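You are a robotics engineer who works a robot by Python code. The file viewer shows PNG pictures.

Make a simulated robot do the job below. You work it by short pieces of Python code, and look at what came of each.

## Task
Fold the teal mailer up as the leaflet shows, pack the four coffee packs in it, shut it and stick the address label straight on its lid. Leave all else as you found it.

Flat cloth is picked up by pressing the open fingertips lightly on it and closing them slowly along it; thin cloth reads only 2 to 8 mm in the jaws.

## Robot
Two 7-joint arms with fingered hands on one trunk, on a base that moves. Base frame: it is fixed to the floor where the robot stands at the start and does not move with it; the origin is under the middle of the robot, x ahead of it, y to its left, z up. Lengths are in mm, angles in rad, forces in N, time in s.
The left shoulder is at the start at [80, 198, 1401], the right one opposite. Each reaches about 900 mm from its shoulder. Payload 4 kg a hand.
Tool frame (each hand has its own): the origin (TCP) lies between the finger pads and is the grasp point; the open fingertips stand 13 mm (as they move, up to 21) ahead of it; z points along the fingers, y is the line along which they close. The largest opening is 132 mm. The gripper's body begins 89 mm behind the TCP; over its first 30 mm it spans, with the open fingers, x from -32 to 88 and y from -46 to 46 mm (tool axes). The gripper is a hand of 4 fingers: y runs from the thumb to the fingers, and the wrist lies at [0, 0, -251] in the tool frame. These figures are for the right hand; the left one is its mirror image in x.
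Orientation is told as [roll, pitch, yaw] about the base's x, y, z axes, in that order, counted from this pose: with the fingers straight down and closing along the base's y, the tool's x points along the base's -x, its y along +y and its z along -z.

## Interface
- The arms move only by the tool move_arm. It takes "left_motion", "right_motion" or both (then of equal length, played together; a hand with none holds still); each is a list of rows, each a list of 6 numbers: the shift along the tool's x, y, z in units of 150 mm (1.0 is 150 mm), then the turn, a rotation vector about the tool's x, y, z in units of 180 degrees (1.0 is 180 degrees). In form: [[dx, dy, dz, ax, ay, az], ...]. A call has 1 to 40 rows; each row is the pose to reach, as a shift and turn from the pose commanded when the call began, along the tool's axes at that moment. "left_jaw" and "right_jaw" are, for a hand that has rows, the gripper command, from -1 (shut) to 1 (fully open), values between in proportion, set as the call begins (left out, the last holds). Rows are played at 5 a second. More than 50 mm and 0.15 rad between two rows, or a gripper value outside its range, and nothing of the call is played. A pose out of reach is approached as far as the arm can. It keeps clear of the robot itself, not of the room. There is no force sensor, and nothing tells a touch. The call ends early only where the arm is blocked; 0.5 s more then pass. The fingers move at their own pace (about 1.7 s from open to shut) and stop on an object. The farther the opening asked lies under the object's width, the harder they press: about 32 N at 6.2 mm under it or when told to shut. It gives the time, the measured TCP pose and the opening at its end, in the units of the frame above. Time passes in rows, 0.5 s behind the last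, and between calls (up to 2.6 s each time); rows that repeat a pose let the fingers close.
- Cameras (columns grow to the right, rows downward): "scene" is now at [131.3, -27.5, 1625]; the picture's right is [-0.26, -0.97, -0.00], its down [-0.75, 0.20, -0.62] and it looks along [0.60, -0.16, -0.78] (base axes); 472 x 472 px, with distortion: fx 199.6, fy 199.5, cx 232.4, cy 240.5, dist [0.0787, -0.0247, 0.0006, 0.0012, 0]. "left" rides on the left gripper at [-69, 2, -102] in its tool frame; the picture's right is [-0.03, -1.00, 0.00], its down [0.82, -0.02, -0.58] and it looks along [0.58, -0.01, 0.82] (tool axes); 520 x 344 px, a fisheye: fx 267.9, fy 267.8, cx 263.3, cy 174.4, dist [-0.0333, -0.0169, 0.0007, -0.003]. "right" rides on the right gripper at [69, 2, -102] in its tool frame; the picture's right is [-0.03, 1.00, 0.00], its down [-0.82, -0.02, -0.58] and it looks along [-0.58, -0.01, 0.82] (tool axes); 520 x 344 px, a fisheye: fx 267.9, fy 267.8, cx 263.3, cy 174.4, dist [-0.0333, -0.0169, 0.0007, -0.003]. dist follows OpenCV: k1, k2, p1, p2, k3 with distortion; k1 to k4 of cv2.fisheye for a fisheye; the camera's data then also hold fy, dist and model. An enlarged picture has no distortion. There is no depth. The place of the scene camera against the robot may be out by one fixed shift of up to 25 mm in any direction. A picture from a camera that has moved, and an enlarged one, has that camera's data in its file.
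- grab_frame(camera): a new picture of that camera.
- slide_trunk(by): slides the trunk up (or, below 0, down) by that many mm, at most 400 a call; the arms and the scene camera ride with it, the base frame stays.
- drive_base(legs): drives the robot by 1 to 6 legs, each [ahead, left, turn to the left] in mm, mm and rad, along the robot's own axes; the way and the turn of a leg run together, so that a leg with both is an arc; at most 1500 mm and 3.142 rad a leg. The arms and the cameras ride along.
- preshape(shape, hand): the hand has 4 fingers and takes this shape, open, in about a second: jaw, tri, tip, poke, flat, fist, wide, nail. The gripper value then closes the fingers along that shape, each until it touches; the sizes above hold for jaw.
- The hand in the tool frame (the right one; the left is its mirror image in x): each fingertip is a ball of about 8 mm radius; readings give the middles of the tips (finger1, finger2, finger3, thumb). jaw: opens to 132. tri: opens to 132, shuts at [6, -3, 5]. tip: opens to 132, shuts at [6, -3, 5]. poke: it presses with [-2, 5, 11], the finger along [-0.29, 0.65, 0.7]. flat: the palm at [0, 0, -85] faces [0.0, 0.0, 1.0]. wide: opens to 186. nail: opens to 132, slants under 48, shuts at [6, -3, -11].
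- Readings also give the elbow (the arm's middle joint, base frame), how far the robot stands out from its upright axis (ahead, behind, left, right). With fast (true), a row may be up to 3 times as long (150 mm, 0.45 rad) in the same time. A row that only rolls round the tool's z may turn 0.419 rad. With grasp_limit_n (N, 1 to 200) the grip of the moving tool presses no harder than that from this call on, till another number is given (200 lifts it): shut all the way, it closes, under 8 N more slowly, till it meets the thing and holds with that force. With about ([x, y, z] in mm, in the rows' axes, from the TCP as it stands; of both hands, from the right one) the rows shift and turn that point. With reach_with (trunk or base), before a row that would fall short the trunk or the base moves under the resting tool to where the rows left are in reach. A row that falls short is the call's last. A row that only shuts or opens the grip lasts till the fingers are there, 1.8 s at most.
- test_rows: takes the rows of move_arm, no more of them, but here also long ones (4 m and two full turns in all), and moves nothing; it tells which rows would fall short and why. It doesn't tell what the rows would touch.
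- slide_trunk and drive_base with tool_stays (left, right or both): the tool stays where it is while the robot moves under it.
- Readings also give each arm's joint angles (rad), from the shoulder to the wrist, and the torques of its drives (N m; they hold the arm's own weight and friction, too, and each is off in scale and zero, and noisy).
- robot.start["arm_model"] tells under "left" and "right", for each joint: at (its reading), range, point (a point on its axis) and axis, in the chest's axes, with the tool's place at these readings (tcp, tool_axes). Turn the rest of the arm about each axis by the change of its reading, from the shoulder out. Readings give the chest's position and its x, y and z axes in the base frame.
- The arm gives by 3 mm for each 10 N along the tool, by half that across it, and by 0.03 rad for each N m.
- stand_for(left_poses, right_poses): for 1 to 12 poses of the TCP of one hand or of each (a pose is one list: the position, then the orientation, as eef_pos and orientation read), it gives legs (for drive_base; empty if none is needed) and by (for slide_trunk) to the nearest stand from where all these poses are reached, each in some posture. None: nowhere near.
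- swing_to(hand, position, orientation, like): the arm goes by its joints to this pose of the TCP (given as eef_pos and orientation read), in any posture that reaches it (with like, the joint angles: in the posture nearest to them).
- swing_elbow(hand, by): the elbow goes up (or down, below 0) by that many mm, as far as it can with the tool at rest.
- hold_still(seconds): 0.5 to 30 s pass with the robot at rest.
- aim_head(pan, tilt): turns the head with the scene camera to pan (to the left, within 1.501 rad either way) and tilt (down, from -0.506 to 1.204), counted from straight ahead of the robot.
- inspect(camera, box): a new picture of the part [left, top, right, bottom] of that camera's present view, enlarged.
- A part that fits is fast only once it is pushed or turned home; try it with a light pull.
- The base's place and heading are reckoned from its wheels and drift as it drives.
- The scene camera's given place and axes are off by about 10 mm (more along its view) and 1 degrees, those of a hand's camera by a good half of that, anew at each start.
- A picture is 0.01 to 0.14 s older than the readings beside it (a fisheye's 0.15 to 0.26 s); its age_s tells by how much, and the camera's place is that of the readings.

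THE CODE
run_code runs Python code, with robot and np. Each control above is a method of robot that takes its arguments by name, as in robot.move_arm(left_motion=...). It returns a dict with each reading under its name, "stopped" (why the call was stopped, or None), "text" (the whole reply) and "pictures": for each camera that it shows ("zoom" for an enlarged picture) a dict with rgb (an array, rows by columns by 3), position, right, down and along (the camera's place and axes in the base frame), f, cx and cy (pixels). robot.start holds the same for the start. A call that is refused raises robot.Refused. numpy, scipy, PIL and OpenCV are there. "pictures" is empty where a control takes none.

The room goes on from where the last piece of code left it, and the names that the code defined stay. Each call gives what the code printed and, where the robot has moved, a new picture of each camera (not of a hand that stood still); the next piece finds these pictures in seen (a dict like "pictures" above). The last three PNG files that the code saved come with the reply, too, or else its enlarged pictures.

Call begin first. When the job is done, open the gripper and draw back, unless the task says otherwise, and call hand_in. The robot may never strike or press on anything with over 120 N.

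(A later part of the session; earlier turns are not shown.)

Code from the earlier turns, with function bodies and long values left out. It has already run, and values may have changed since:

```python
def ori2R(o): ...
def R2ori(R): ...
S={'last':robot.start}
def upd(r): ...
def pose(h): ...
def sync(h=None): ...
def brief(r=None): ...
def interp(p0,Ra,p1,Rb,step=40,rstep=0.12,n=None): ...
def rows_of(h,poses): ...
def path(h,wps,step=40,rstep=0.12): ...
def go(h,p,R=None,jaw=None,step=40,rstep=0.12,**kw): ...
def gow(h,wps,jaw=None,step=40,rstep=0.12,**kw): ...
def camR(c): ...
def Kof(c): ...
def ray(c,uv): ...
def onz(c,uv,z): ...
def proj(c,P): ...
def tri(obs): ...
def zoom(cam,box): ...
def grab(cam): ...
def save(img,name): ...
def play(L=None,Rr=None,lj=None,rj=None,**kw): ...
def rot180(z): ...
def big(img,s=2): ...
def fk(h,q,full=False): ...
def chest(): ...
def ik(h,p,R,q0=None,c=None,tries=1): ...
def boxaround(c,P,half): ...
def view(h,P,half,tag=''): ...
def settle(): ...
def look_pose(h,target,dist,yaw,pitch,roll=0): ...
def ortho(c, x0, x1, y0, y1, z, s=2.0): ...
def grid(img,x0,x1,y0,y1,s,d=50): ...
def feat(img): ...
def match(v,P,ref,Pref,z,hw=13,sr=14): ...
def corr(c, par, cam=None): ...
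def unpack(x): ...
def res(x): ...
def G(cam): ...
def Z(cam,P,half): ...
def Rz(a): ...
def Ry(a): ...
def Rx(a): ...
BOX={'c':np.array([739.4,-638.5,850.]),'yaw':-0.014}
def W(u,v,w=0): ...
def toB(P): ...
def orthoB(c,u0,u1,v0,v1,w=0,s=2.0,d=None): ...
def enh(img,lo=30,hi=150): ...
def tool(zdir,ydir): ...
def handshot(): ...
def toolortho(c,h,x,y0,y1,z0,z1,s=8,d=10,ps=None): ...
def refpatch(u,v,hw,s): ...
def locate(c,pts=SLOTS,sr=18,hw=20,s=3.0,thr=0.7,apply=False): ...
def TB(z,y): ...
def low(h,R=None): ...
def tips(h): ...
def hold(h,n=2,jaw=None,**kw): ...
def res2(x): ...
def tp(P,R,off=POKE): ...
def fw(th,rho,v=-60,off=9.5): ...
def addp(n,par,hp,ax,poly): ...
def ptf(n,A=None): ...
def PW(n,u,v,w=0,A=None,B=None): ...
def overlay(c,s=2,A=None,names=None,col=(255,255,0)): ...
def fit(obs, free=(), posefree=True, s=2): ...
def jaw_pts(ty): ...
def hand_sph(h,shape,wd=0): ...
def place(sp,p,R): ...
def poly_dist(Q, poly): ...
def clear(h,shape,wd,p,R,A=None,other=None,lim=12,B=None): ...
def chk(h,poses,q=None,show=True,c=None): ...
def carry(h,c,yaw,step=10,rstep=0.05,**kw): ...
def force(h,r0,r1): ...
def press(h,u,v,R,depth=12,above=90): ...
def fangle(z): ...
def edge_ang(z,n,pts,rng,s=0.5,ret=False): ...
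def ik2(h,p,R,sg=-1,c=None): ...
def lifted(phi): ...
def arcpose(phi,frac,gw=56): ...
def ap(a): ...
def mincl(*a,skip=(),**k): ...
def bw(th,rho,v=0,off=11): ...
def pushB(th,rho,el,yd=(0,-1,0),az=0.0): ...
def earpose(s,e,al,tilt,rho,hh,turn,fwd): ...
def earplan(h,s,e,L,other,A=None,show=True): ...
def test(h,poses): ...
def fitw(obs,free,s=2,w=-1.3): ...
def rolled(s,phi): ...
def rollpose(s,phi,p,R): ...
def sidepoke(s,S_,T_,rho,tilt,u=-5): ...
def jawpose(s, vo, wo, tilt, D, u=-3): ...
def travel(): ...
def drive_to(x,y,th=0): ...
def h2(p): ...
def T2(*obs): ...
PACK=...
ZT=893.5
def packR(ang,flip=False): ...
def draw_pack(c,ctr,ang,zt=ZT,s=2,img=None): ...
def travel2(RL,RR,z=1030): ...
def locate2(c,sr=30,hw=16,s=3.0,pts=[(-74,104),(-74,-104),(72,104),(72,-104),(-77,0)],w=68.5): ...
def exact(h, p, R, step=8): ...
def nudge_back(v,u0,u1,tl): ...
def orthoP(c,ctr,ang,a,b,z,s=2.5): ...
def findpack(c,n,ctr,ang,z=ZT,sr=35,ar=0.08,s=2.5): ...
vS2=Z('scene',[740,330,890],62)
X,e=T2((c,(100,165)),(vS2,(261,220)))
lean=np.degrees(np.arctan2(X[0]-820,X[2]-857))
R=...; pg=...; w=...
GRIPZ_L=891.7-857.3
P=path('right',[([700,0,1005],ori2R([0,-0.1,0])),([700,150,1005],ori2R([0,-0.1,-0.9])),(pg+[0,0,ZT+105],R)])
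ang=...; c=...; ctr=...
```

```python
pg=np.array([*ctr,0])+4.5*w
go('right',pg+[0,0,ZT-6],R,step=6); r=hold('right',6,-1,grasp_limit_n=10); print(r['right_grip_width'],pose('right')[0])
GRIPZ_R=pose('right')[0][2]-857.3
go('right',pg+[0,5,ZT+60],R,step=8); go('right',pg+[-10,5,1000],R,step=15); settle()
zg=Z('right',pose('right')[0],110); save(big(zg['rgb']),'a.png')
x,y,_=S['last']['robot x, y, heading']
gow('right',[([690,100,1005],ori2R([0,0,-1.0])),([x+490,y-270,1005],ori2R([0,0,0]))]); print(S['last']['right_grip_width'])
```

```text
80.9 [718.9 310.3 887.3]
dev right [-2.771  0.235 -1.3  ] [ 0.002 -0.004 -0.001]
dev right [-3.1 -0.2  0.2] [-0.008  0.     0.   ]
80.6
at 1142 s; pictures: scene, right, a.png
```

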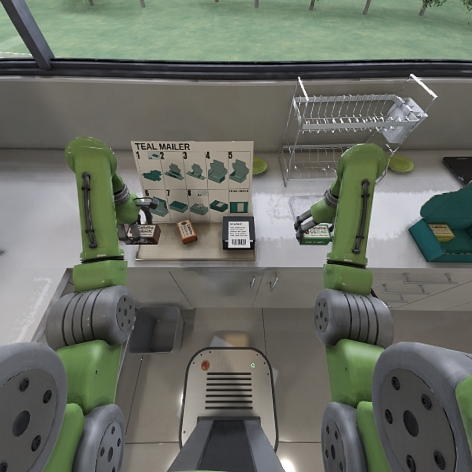

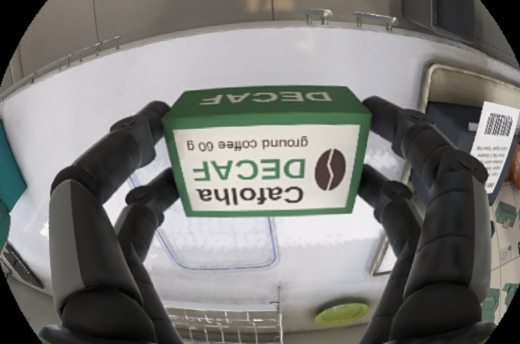

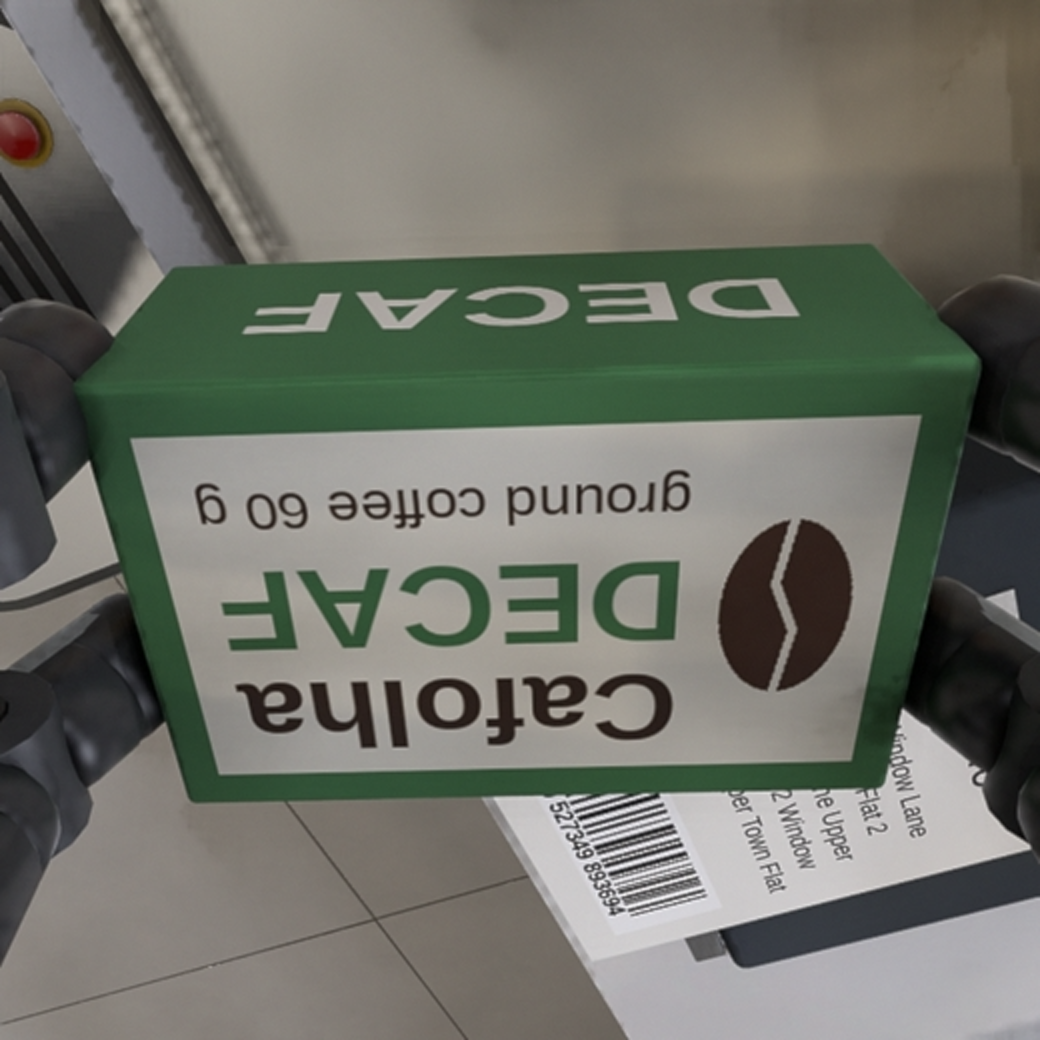

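```python
def inhand(c,ps,px,zt):
    p,R=ps; v=ray(c,px)@R; o=(np.array(c['position'])-p)@R; return o+v*((zt-o[2])/v[:,2:3])
c=G('right'); print(inhand(c,pose('right'),[(164,120),(371,113),(353,211),(186,216)],-6.2))
c=G('left'); print(inhand(c,pose('left'),[(197,73),(337,77),(310,232),(211,231)],-1.8))
drive_to(185,-605)
z=Z('scene',W(0,0,40),55); locate2(z); save(overlay(z,names=['F','lid','dL','dR','tuck','TL','TR','base']),'a.png')
```

```text
[[ 22.469 -42.649  -6.2  ]
 [ 23.472  40.106  -6.2  ]
 [-29.806  41.255  -6.2  ]
 [-30.629 -43.786  -6.2  ]]
[[-46.036  28.456  -1.8  ]
 [-46.149 -26.337  -1.8  ]
 [ 40.999 -26.25   -1.8  ]
 [ 42.063  29.9    -1.8  ]]
[181.8, -593.8, 0.011]
   (-74, 104) [4.  4.3] 0.98
   (-74, -104) [8.  4.3] 0.96
   (72, 104) [3.7 7.3] 0.98
   (72, -104) [8.3 7.7] 0.97
   (-77, 0) [6.  4.3] 0.94
{'c': array([ 732.307, -582.915,  853.2  ]), 'yaw': np.float64(0.016866946266347303)}
at 1149 s; pictures: scene, right, left, a.png
```

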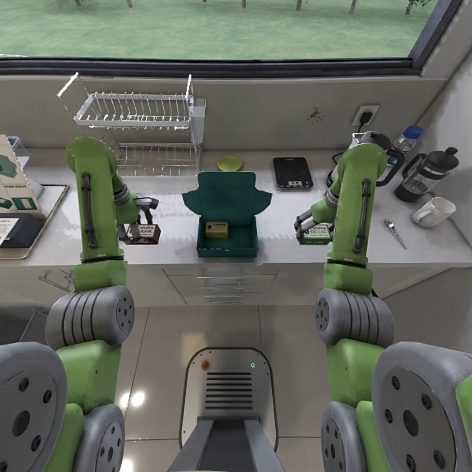

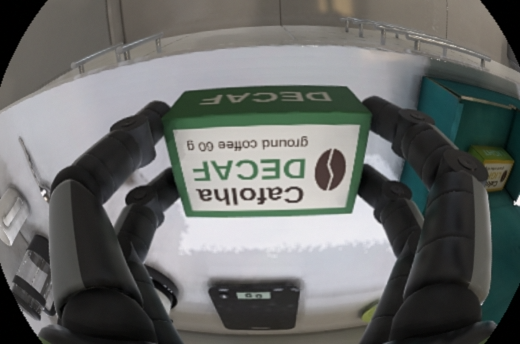

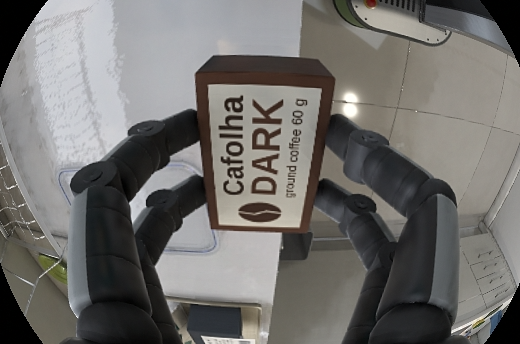

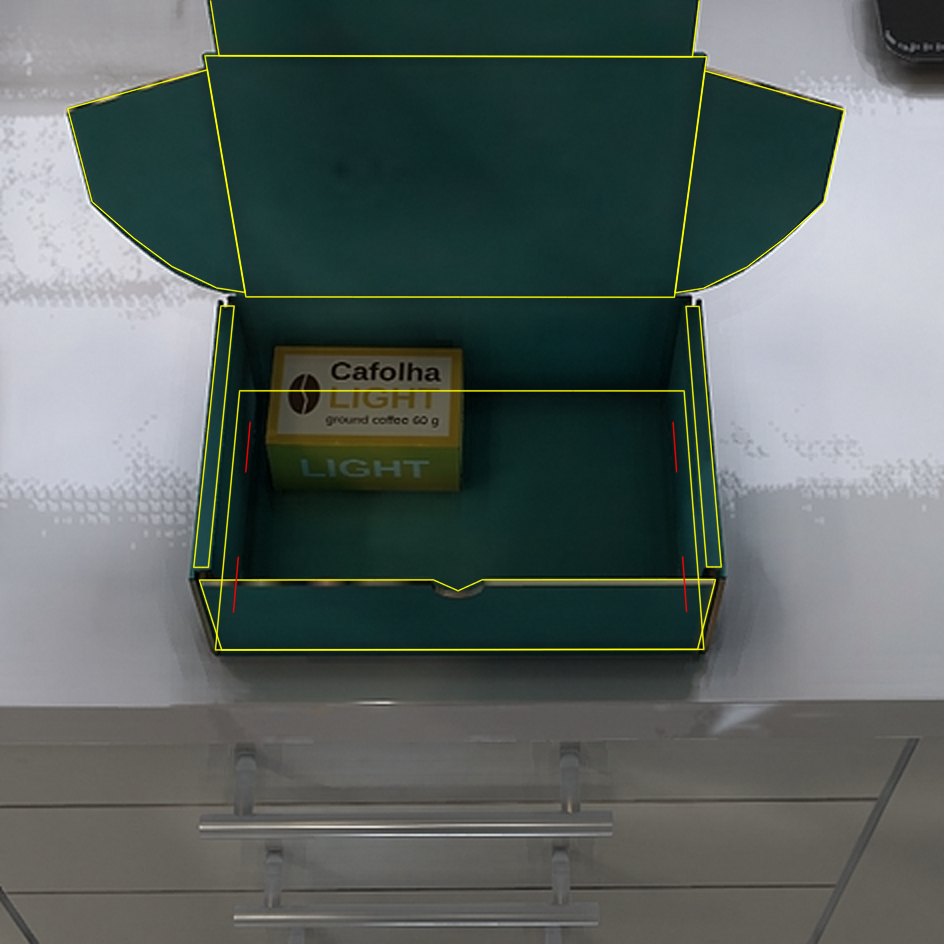

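```python
RB=TB([0,0,-1],[1,0,0]); pp=W(4,-45.5,GRIPZ_L+1.5)
print(clear('left','jaw',64,pp,RB,lim=15)); P=path('left',[(W(-10,60,140),RB),(W(0,-45.5,125),RB),(pp,RB)])
if test('left',P):
    gow('left',[(W(-10,60,140),RB),(W(0,-45.5,125),RB)]); print(exact('left',pp+[0,0,18],RB,12)); go('left',pp,RB,step=4); settle(); print(toB(pose('left')[0]))
    hold('left',5,63/66-1); go('left',W(0,-45,125),RB,step=15); go('left',W(-30,250,140),TB([0.05,0,-1],[0,-1,0]))
    upd(robot.preshape(shape='poke',hand='left')); settle(); sync('left')
    z=Z('scene',W(0,0,40),50); locate2(z,sr=6); PK=findpack(z,'dark',W(4,-48)[:2],BOX['yaw']+np.pi/2,z=890.5,sr=10); print(toB([*PK[0],0])); save(draw_pack(z,*PK,890.5),'a.png')
```

```text
{'B': (9.6, 'f1m'), 'lid': (8.6, 'f1p')}
every row is in reach
[ 0.6 -2.1 -0.1]
[  3.491 -47.551  36.1  ]
dev left [ 1.805 -2.344  0.5  ] [ 0.002 -0.    -0.002]
   (-74, 104) [0. 0.] 0.98
   (-74, -104) [ 0.  -0.3] 0.96
   (72, 104) [0. 0.] 0.98
   (72, -104) [0. 0.] 0.99
   (-77, 0) [-0.3  0.3] 0.76
{'c': array([ 732.309, -582.998,  853.2  ]), 'yaw': np.float64(0.017243537734481566)}
dark 0.95 [ 739.9 -630.1] 1.588
[   6.8  -47.2 -853.2]
at 1166 s; pictures: scene, left, a.png
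```

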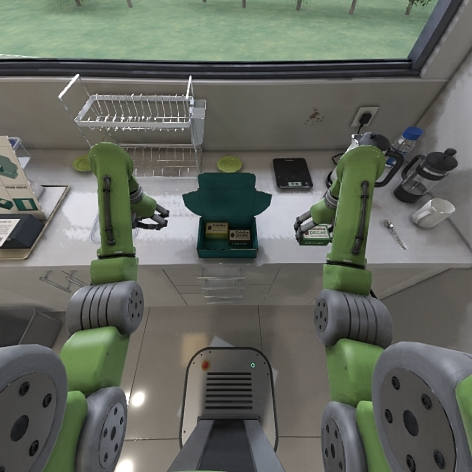

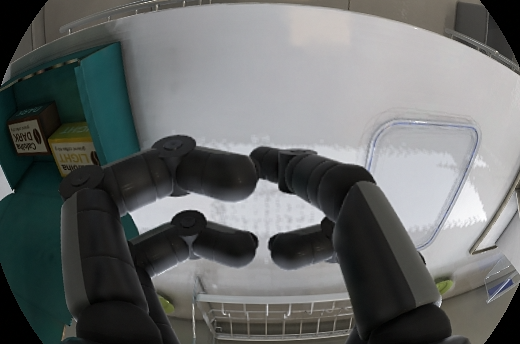

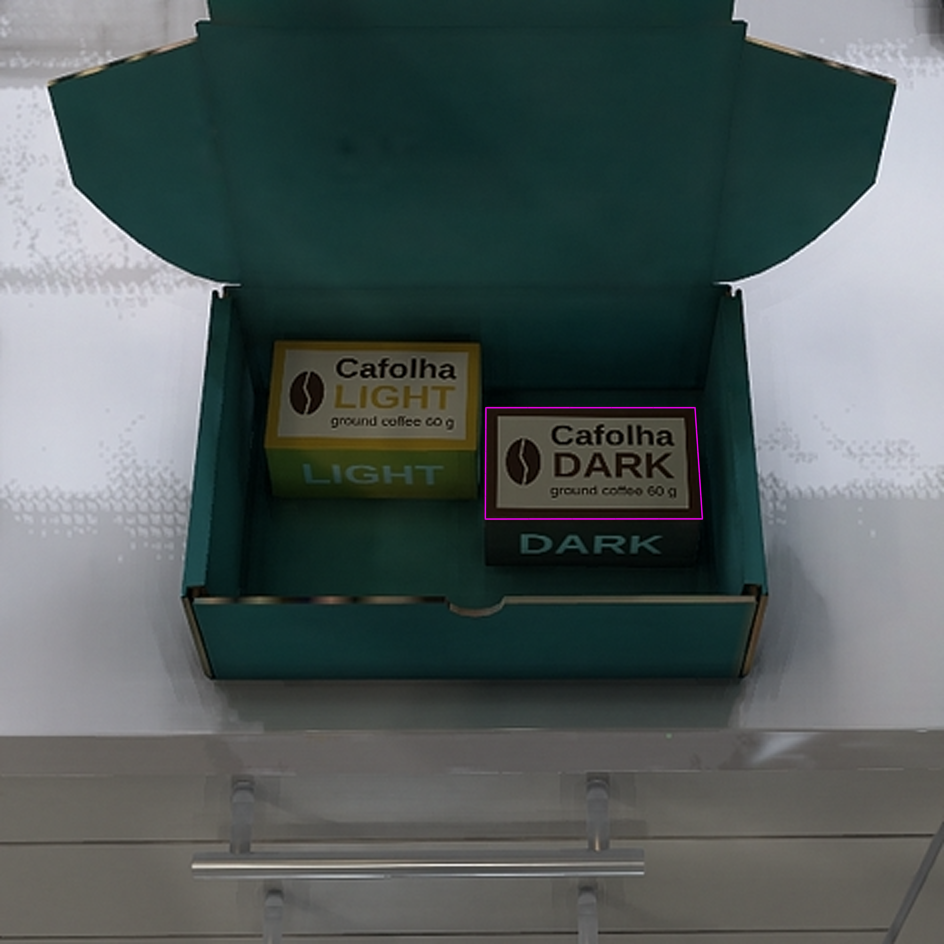

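```python
RK=TB([0.05,-0.17,-1],[0,-1,0]); v=-47
print([clear('left','poke',0,*tp(W(u,v,29),RK),lim=6) for u in(-35,5)])
gow('left',[tp(W(-35,v+20,125),RK),tp(W(-35,v,85),RK)+(15,),tp(W(-35,v,29),RK)+(8,),tp(W(5.5,v,29),RK)+(3,)]); settle(); print(toB(tips('left'))[3])
gow('left',[tp(W(-5,v,31),RK)+(5,),tp(W(-10,v,125),RK)+(15,),(W(-40,260,150),RK)]); settle(); sync()
z=Z('scene',W(0,0,40),50); locate2(z,sr=8); PK=findpack(z,'dark',W(43,-47)[:2],BOX['yaw']+np.pi/2,z=890.5,sr=10); print(toB([*PK[0],0])); save(draw_pack(z,*PK,890.5),'a.png')
RB=TB([0,0,-1],[0,1,0]); pp=W(-24,-19,GRIPZ_R+1.5); print(clear('right','jaw',96,pp,RB,lim=15))
```

```text
[{}, {}]
[  5.1   -47.439  28.953]
dev left [-0.531  2.726 -3.3  ] [-0.002 -0.     0.002]
   (-74, 104) [ 0.  -0.3] 0.98
   (-74, -104) [ 0.3 -0.3] 0.97
   (72, 104) [0. 0.] 0.98
   (72, -104) [0.3 0. ] 0.98
   (-77, 0) [ 0.  -0.3] 0.91
{'c': array([ 732.445, -583.165,  853.2  ]), 'yaw': np.float64(0.01909488087885259)}
dark 0.95 [ 775.9 -628.9] 1.6
[  42.596  -46.604 -853.2  ]
{'IR': (12.6, 'f3m')}
at 1179 s; pictures: scene, left, a.png
```

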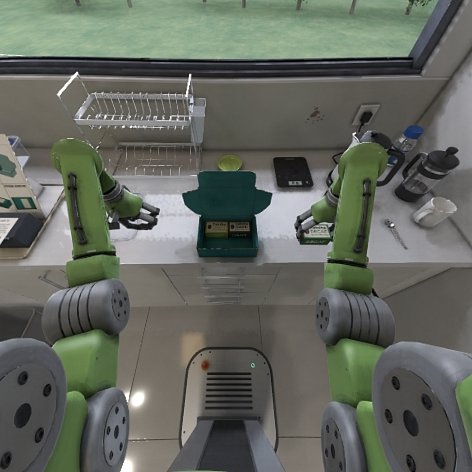

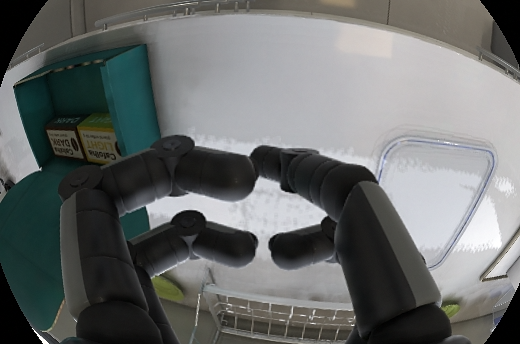

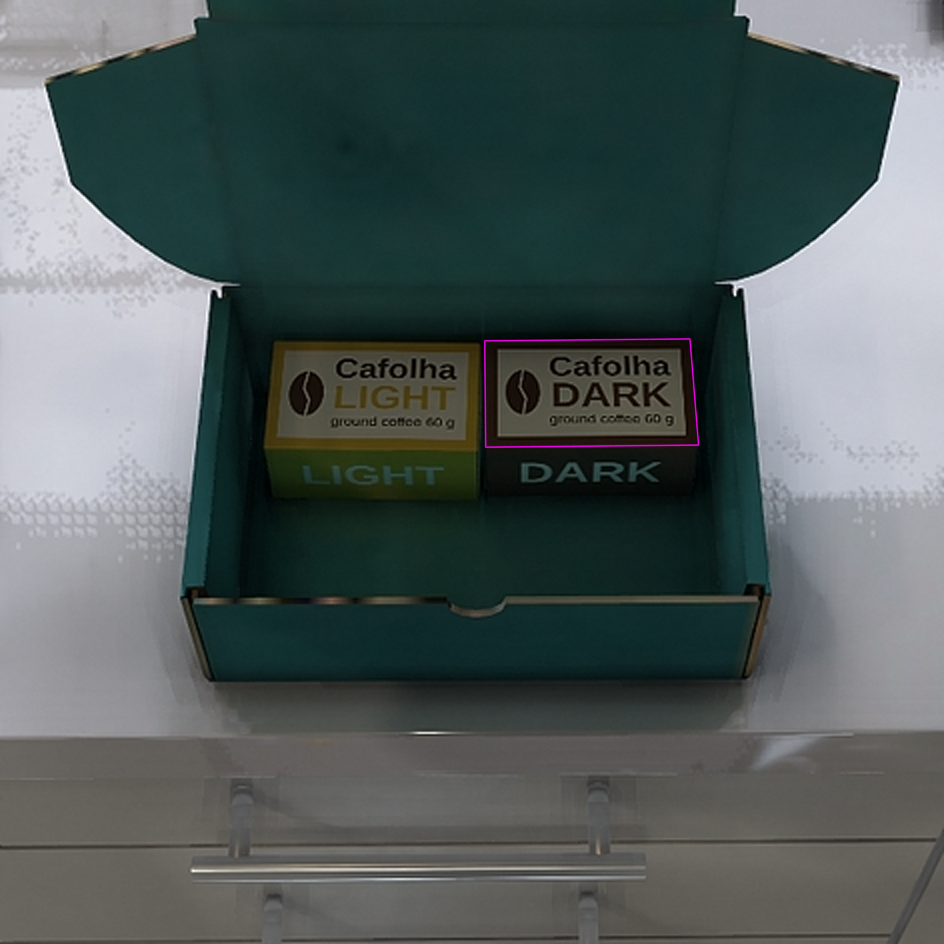

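```python
pp=W(-21.5,-24,GRIPZ_R+1.5)
gow('right',[(W(-25,-60,135),RB),(W(-21.5,-24,115),RB)]); settle(); settle(); print(exact('right',pp+[0,0,48],RB,12)); settle(); print(toB(pose('right')[0]))
go('right',pp,RB,step=5); settle(); print(toB(pose('right')[0]))
hold('right',5,94/66-1); go('right',W(-21.5,-22,125),RB,step=12); go('right',W(-40,-270,150),RB); settle(); sync('right')
z=Z('scene',W(0,0,40),50); locate2(z,sr=8); PK=findpack(z,'green',W(-18,-24)[:2],BOX['yaw']+np.pi/2,z=890.5,sr=10); gu,gv,_=toB([*PK[0],0]); print(gu,gv); save(draw_pack(z,*PK,890.5),'a.png')
RK=TB([0.0,-0.1,-1],[0,-1,0]); print([clear('left','poke',0,*tp(W(gu,v,27),RK),lim=8) for v in(gv+60,7)])
```

```text
[ 0.3 -2.3  0.8]
[-20.01  -24.157  78.7  ]
dev right [ 0.193 -0.528  3.3  ] [ 0.003 -0.009 -0.001]
[-21.417 -24.53   34.8  ]
   (-74, 104) [3. 0.] 0.98
   (-74, -104) [ 4.  -0.3] 0.98
   (72, 104) [3.  0.7] 0.99
   (72, -104) [4.  0.7] 0.98
   (-77, 0) [3.3 0. ] 0.43
{'c': array([ 735.939, -582.844,  853.2  ]), 'yaw': np.float64(0.02419687742576767)}
green 0.43 [ 712.5 -608.5] 1.575
-24.02279844003154 -25.07976800783984
[{'SL': (3.5, 'f2p'), 'TL': (-2.4, 'f2p'), 'IL': (-1.0, 'f2p')}, {}]
at 1195 s; pictures: scene, right, a.png
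```

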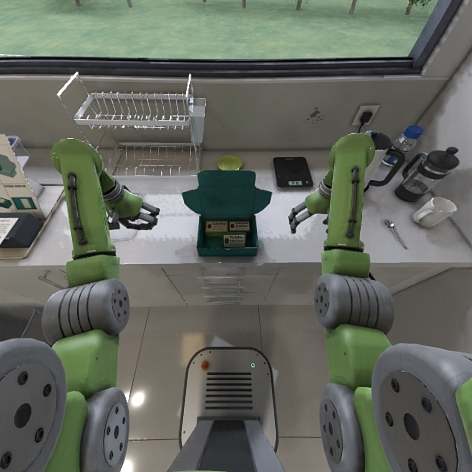

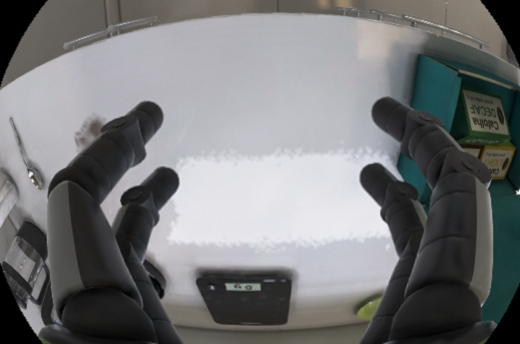

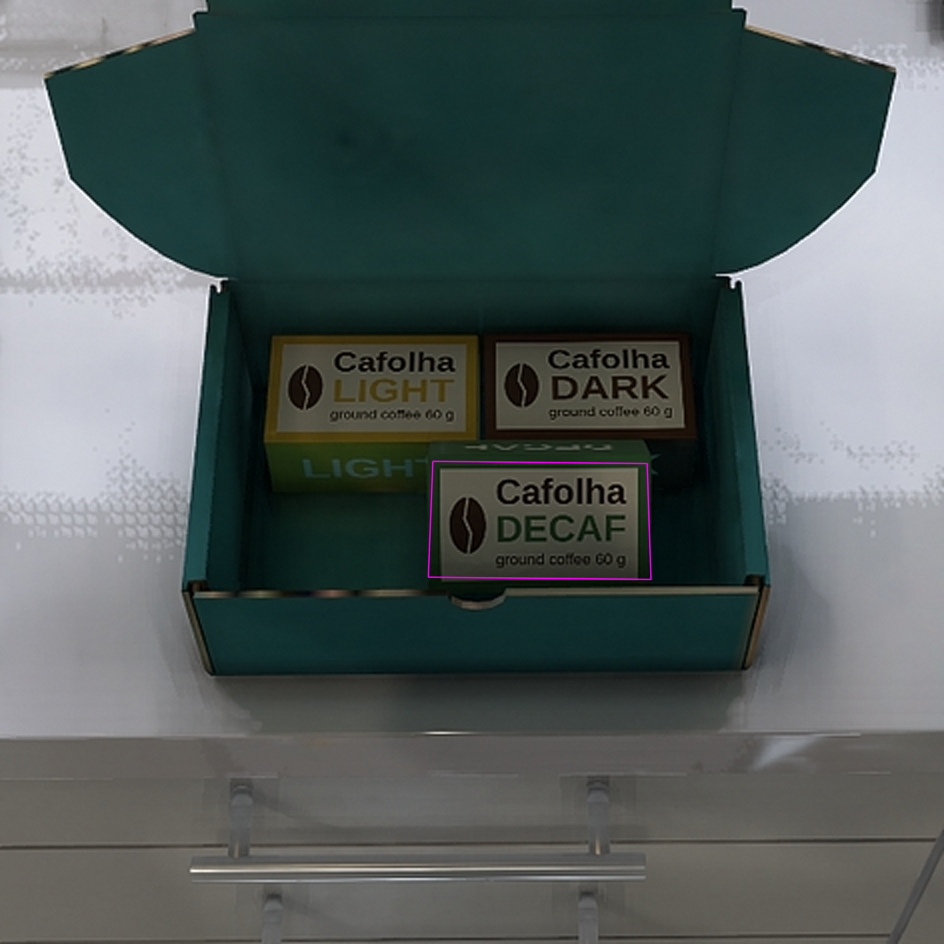

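```python
upd(robot.preshape(shape='jaw',hand='left')); settle(); sync('left')
RV=TB([0,0.2,-1],[-1,0,0]); go('left',W(-25,60,125),RV); settle()
zl=Z('left',W(-20,-10,25),80); save(enh(big(zl['rgb']),0,170),'a.png')
zs=Z('scene',W(-20,-20,30),25); save(enh(big(zs['rgb']),0,150),'b.png')
```

```text
at 1201 s; pictures: scene, left, a.png, b.png
```

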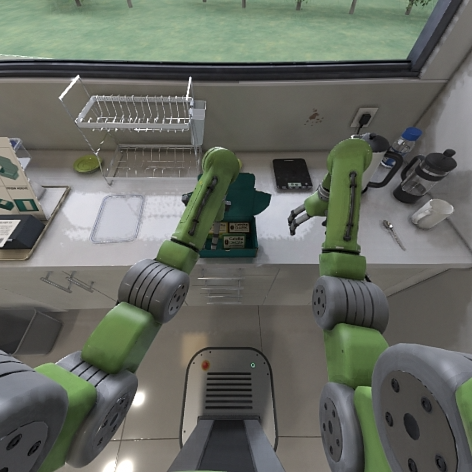

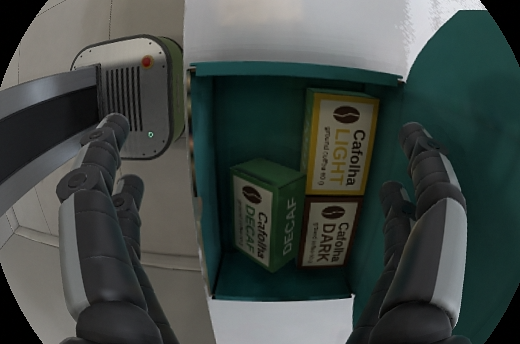

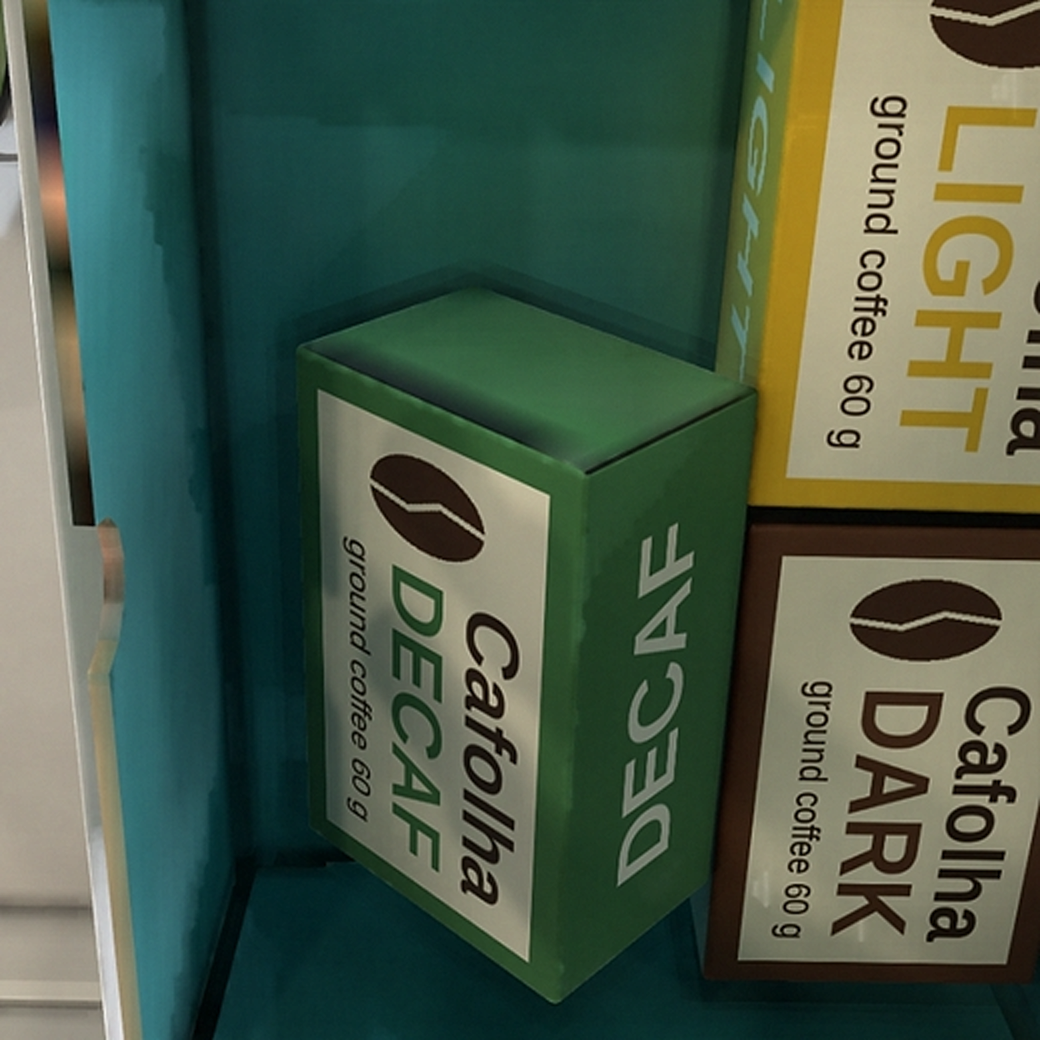

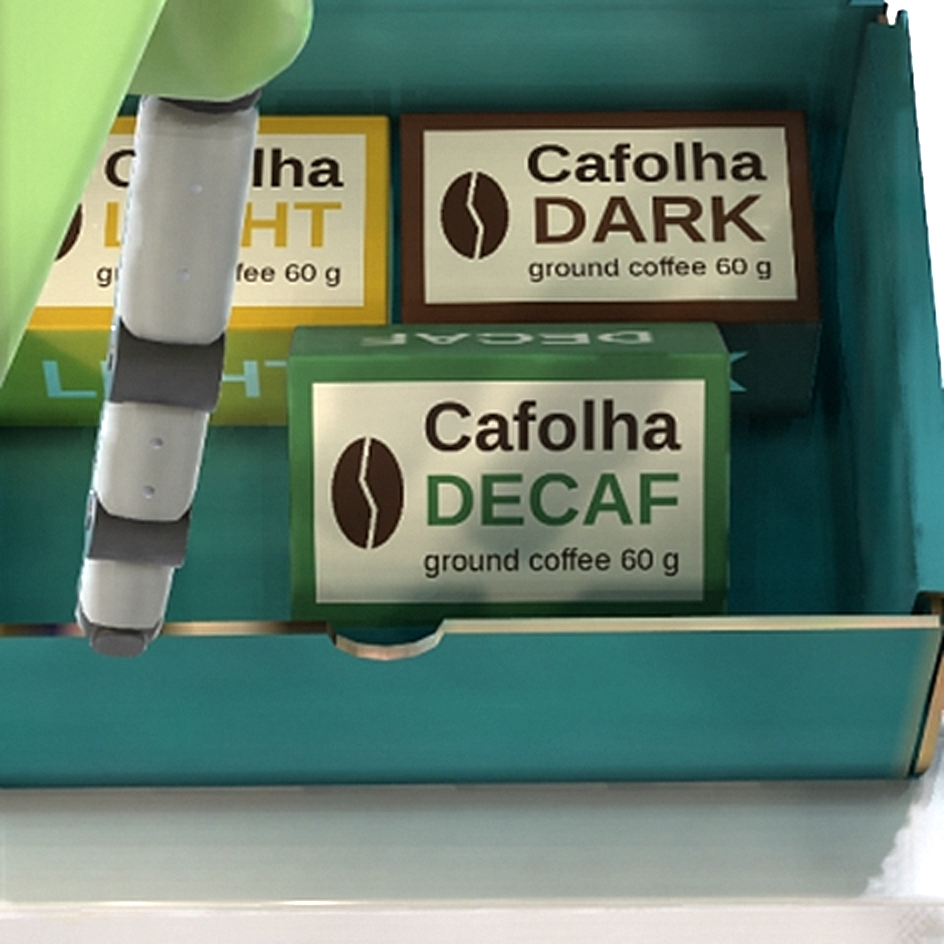

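```python
print('ridge',toB(T2((zl,(586,474)),(zs,(290,358)))[0]),'back edge',toB(T2((zl,(756,393)),(zs,(296,326)))[0]),'yellow corner',toB(T2((zl,(750,506)),(zs,(390,322)))[0]))
go('left',W(-40,260,150),TB([0,-0.1,-1],[0,-1,0])); upd(robot.preshape(shape='poke',hand='left')); upd(robot.preshape(shape='poke',hand='right')); settle(); sync()
RK=TB([0.05,0.1,-1],[0,1,0]); print(clear('right','poke',0,*tp(W(14,-25,54),RK),lim=10))
gow('right',[tp(W(0,-60,135),RK),tp(W(14,-25,85),RK)+(15,)]); settle(); print(exact('right',*tp(W(15,-25,62),RK)))
gow('right',[tp(W(14,-25,55),RK)+(3,),tp(W(5,-25,48),RK)+(2,),tp(W(-3,-25,47.5),RK)+(2,)]); settle(); print(toB(tips('right'))[3])
gow('right',[tp(W(-3,-25,120),RK)+(12,),(W(-40,-270,150),RK)]); settle()
zs=Z('scene',W(0,0,40),45); locate2(zs,sr=10); save(enh(big(zs['rgb']),0,170),'b.png')
```

```text
ridge [-13.506  18.076  67.2  ] back edge [11.304 18.175 42.   ] yellow corner [12.841 -0.967 40.3  ]
{'lid': (6.2, 'lamp')}
[ 0.4 -0.7 -0.3]
dev right [-2.537 -0.249 -1.673] [-0.006 -0.002  0.005]
[ -6.092 -24.839  44.921]
   (-74, 104) [0. 0.] 0.98
   (-74, -104) [ 0.  -0.3] 0.98
   (72, 104) [0. 0.] 0.98
   (72, -104) [ 0.  -0.3] 0.98
   (-77, 0) [-0.3 -0.3] 0.41
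{'c': array([ 735.943, -583.01 ,  853.2  ]), 'yaw': np.float64(0.02419687742576767)}
at 1223 s; pictures: scene, right, left, b.png
```

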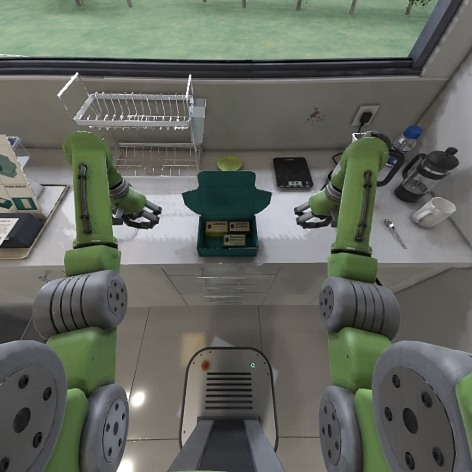

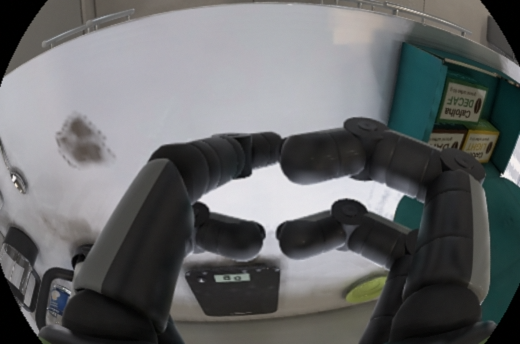

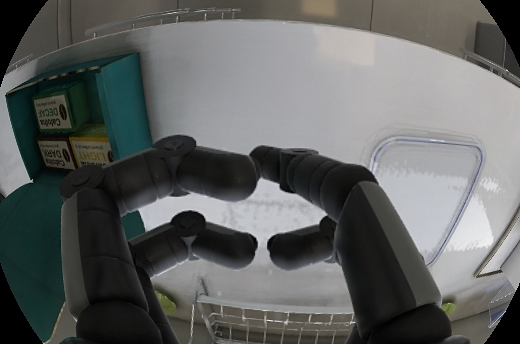

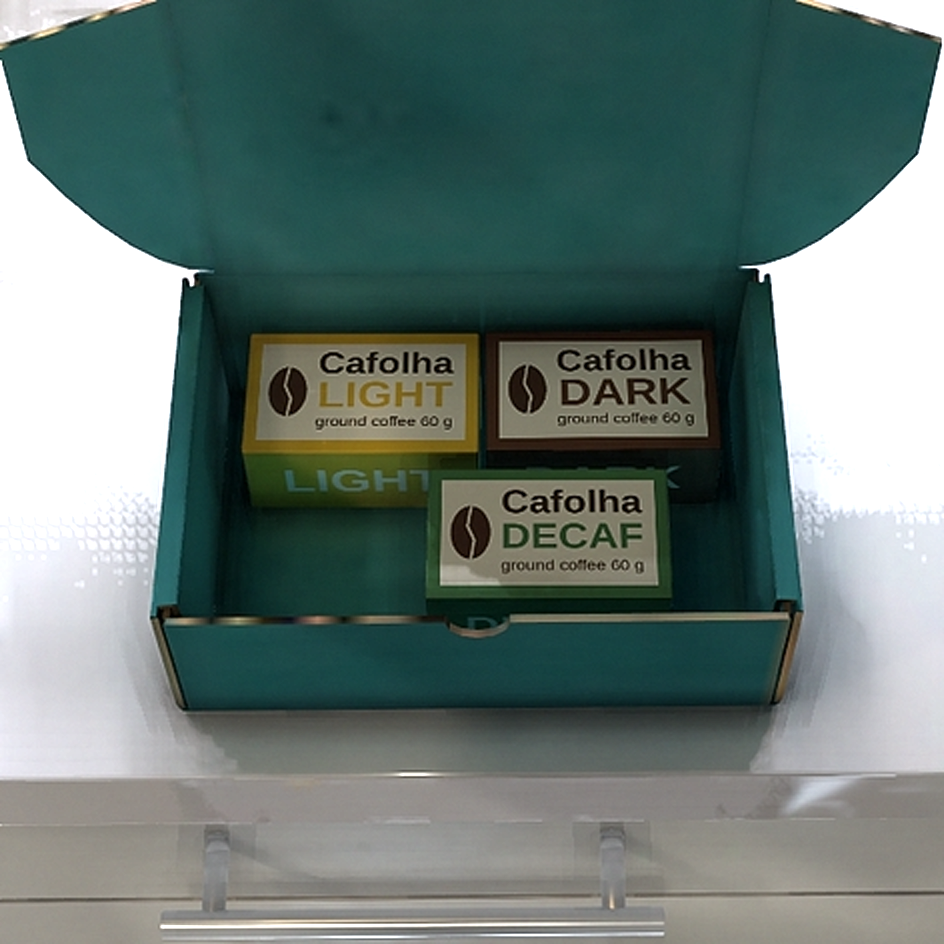

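```python
PK=findpack(zs,'green',W(-21,-25)[:2],BOX['yaw']+np.pi/2,z=892,sr=10); gu,gv,_=toB([*PK[0],0]); print(gu,gv)
RK=TB([0.0,0.05,-1],[0,-1,0]); print([clear('left','poke',0,*tp(W(gu,v,30),RK),lim=8) for v in(gv+57,7)])
gow('left',[tp(W(gu,70,135),RK),tp(W(gu,gv+57,85),RK)+(15,)]); settle(); print(exact('left',*tp(W(gu,gv+57,60),RK)))
gow('left',[tp(W(gu,gv+57,30),RK)+(6,),tp(W(gu,5,29),RK)+(3,)]); settle(); print(toB(tips('left'))[3])
gow('left',[tp(W(gu,16,31),RK)+(5,),tp(W(gu,18,125),RK)+(15,),(W(-40,200,150),RK)])
upd(robot.preshape(shape='jaw',hand='left')); settle(); sync('left')
RV=TB([0,0.2,-1],[-1,0,0]); go('left',W(-25,60,125),RV); settle()
zl=Z('left',W(0,-10,25),110); save(enh(big(zl['rgb']),0,170),'a.png')
go('left',W(-50,260,150),TB([0,0,-1],[0,-1,0])); settle()
zs=Z('scene',W(0,0,40),45); locate2(zs,sr=10); save(enh(big(zs['rgb']),0,170),'b.png')
```

```text
green 0.93 [ 713.6 -609. ] 1.595
-22.999999999999915 -25.399999999999988
[{}, {}]
[-0.4 -1.3  0.1]
[-22.736   5.146  27.314]
   (-74, 104) [-0.3  0. ] 0.98
   (-74, -104) [ 0.  -0.3] 0.96
   (72, 104) [-0.3  0. ] 0.98
   (72, -104) [0. 0.] 0.98
   (-77, 0) [-0.3  0. ] 0.59
{'c': array([ 735.779, -583.096,  853.2  ]), 'yaw': np.float64(0.025646495691844923)}
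at 1247 s; pictures: scene, left, a.png, b.png
```

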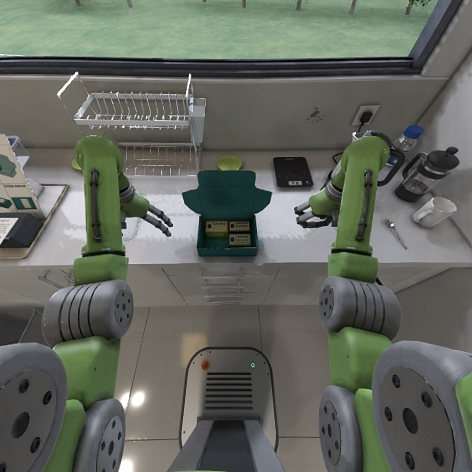

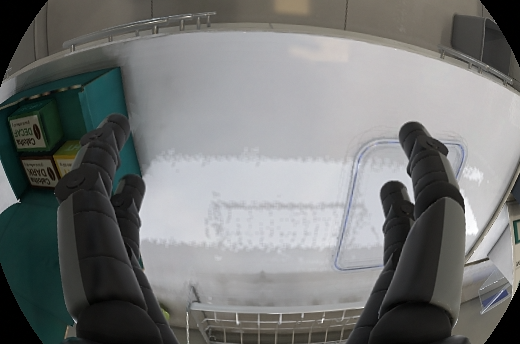

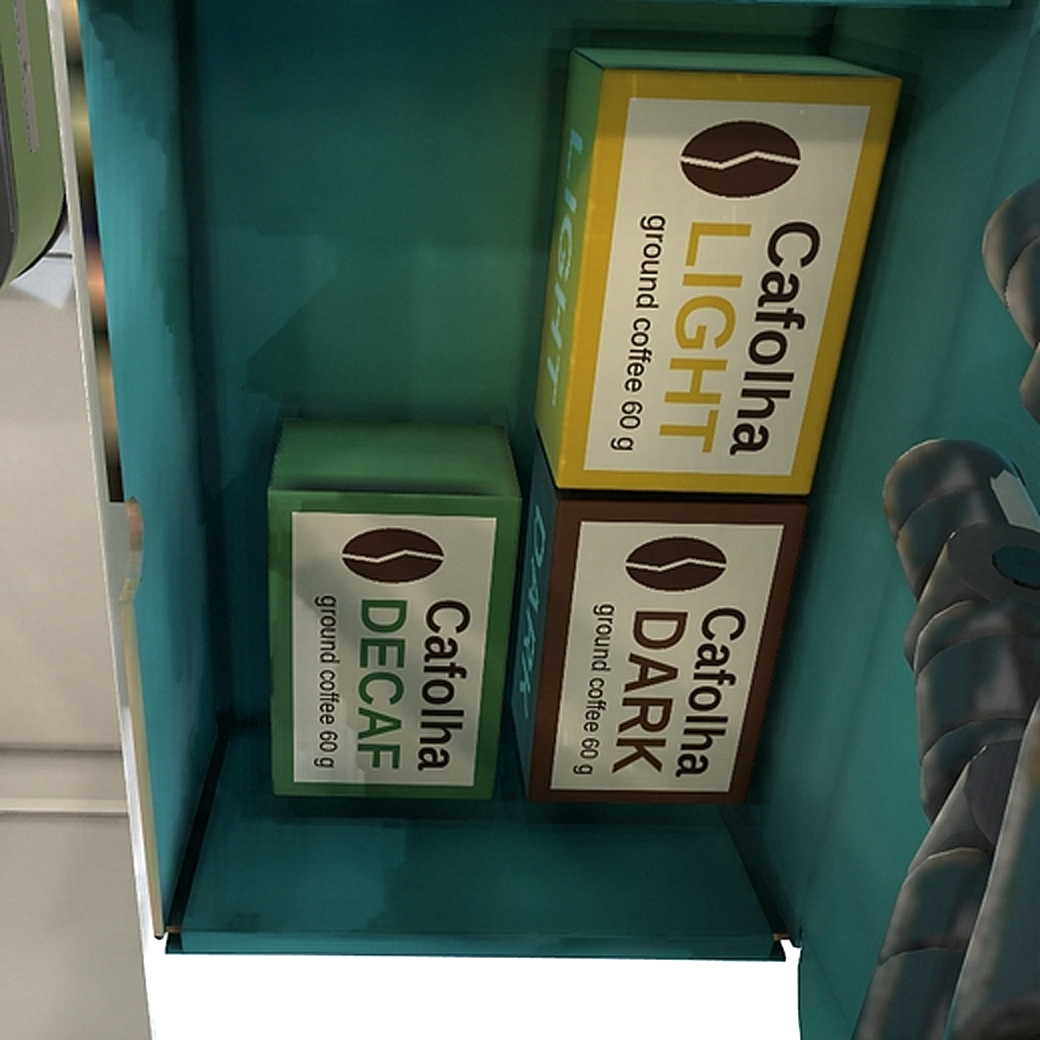

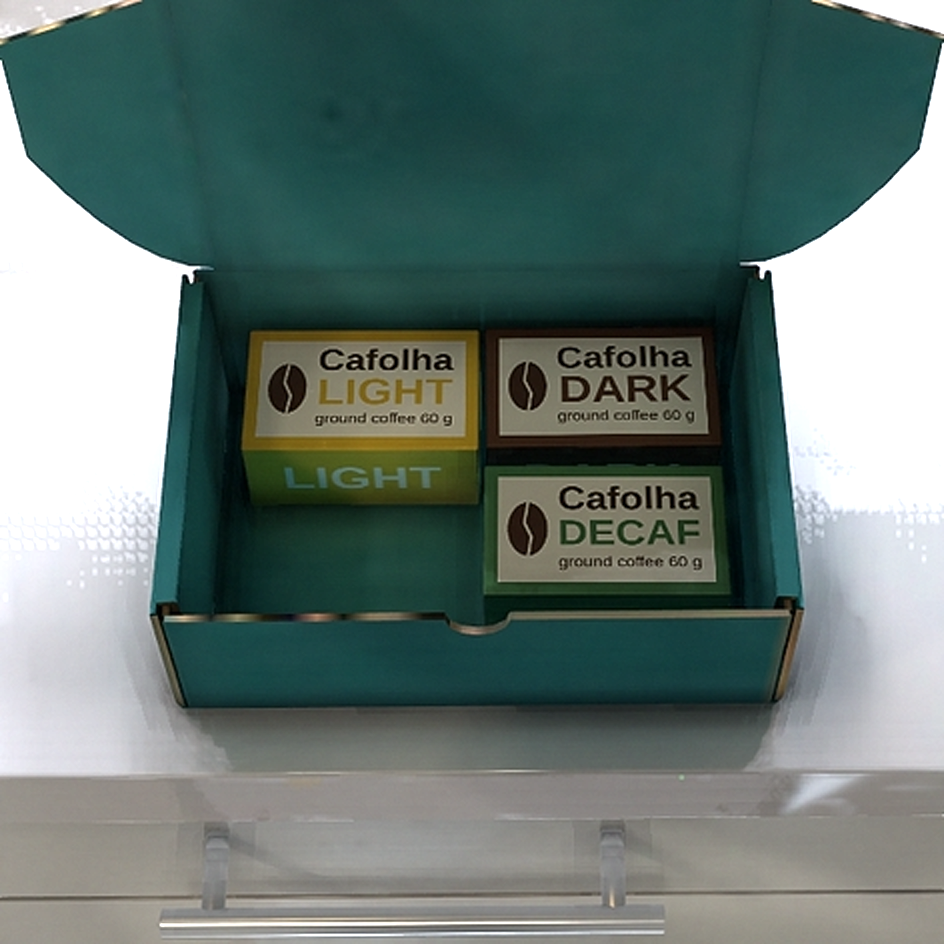

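```python
sync()
def travel2(RL,RR,z=1005):
    x,y,_=S['last']['robot x, y, heading']
    return play(L=path('left',[([x+485,y+270,z],RL)]),Rr=path('right',[([x+485,y-270,z],RR)]))
travel2(ori2R([0,0,np.pi]),ori2R([0,0,0]))
drive_to(185,235)
vS3=Z('scene',[740,330,890],62); PACK['orange']=findpack(vS3,'orange',*PACK['orange'])
ctr,ang=PACK['orange']; R=packR(ang); print(R2ori(R)); chk('left',[([*ctr,ZT+60],R),([*ctr,ZT-2],R)])
gow('left',[([ctr[0]-30,ctr[1],ZT+85],R)],jaw=68/66-1); settle(); sync('left'); go('left',[*ctr,ZT+30],R,step=15); settle()
ctr,ang=findpack(Z('left',[*ctr,ZT],90),'orange',ctr,ang,sr=8,ar=0.03); save(draw_pack(G('left'),ctr,ang),'a.png')
```

```text
[195.4, 231.5, 0.003]
orange 0.95 [756.5 409. ] 0.448
[ 0.     0.    -2.694]
left [(0.0, 0.34), (0.0, 0.5)] [-0.047  0.041  1.155  0.533  0.744 -2.146 -0.339]
orange 0.9 [754.9 408.7] 0.438
at 1259 s; pictures: scene, right, left, a.png
```

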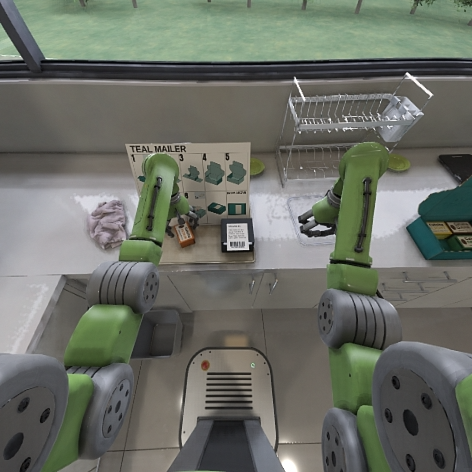

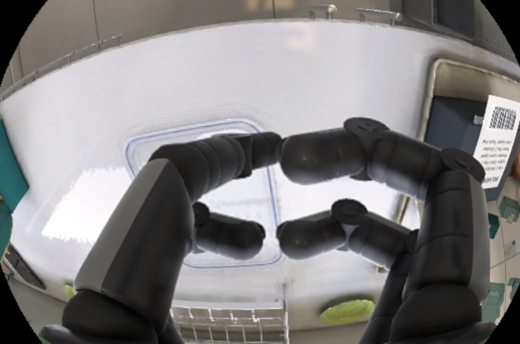

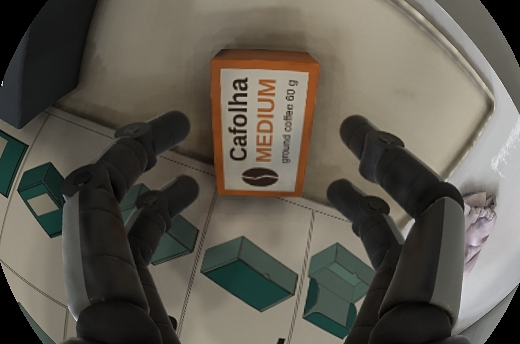

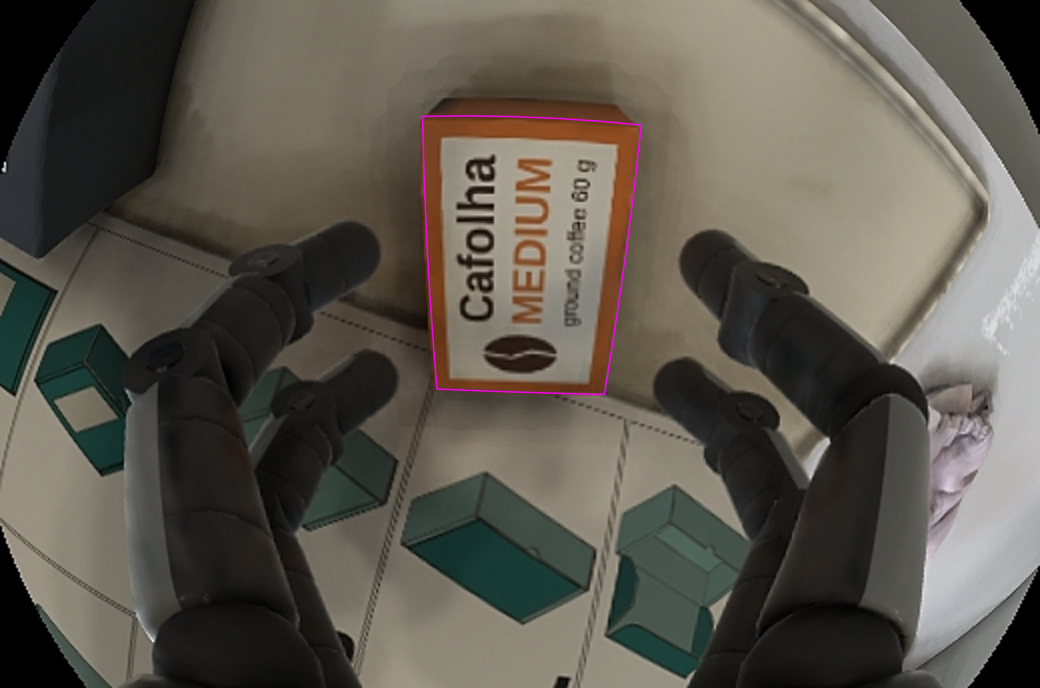

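```python
R=packR(ang); print(exact('left',[*ctr,ZT+10],R)); go('left',[*ctr,ZT-0.5],R,step=4); r=hold('left',6,-1,grasp_limit_n=10); print(r['left_grip_width'],pose('left')[0])
GRIPZ_L=pose('left')[0][2]-857.3
go('left',[ctr[0]-5,ctr[1],ZT+45],R,step=8); travel2(packR(np.pi/2),ori2R([0,0,0])); settle(); print(S['last']['left_grip_width'])
drive_to(190,-600)
z=Z('scene',W(0,0,40),55); locate2(z); save(overlay(z,names=['F','lid','dL','dR','tuck','TL','TR','base']),'a.png')
zh=Z('left',pose('left')[0],110); save(big(zh['rgb']),'b.png')
```

```text
[-0.4 -0.   0.4]
50.8 [754.1 408.7 893.1]
50.8
[192.2, -597.5, 0.009]
   (-74, 104) [10.7 12.7] 0.97
   (-74, -104) [14.7 12.7] 0.95
   (72, 104) [10.3 16. ] 0.98
   (72, -104) [15. 16.] 0.97
   (-77, 0) [12.3 13. ] 0.59
{'c': array([ 748.073, -568.421,  853.2  ]), 'yaw': np.float64(0.047135909385163544)}
at 1275 s; pictures: scene, right, left, a.png, b.png
```

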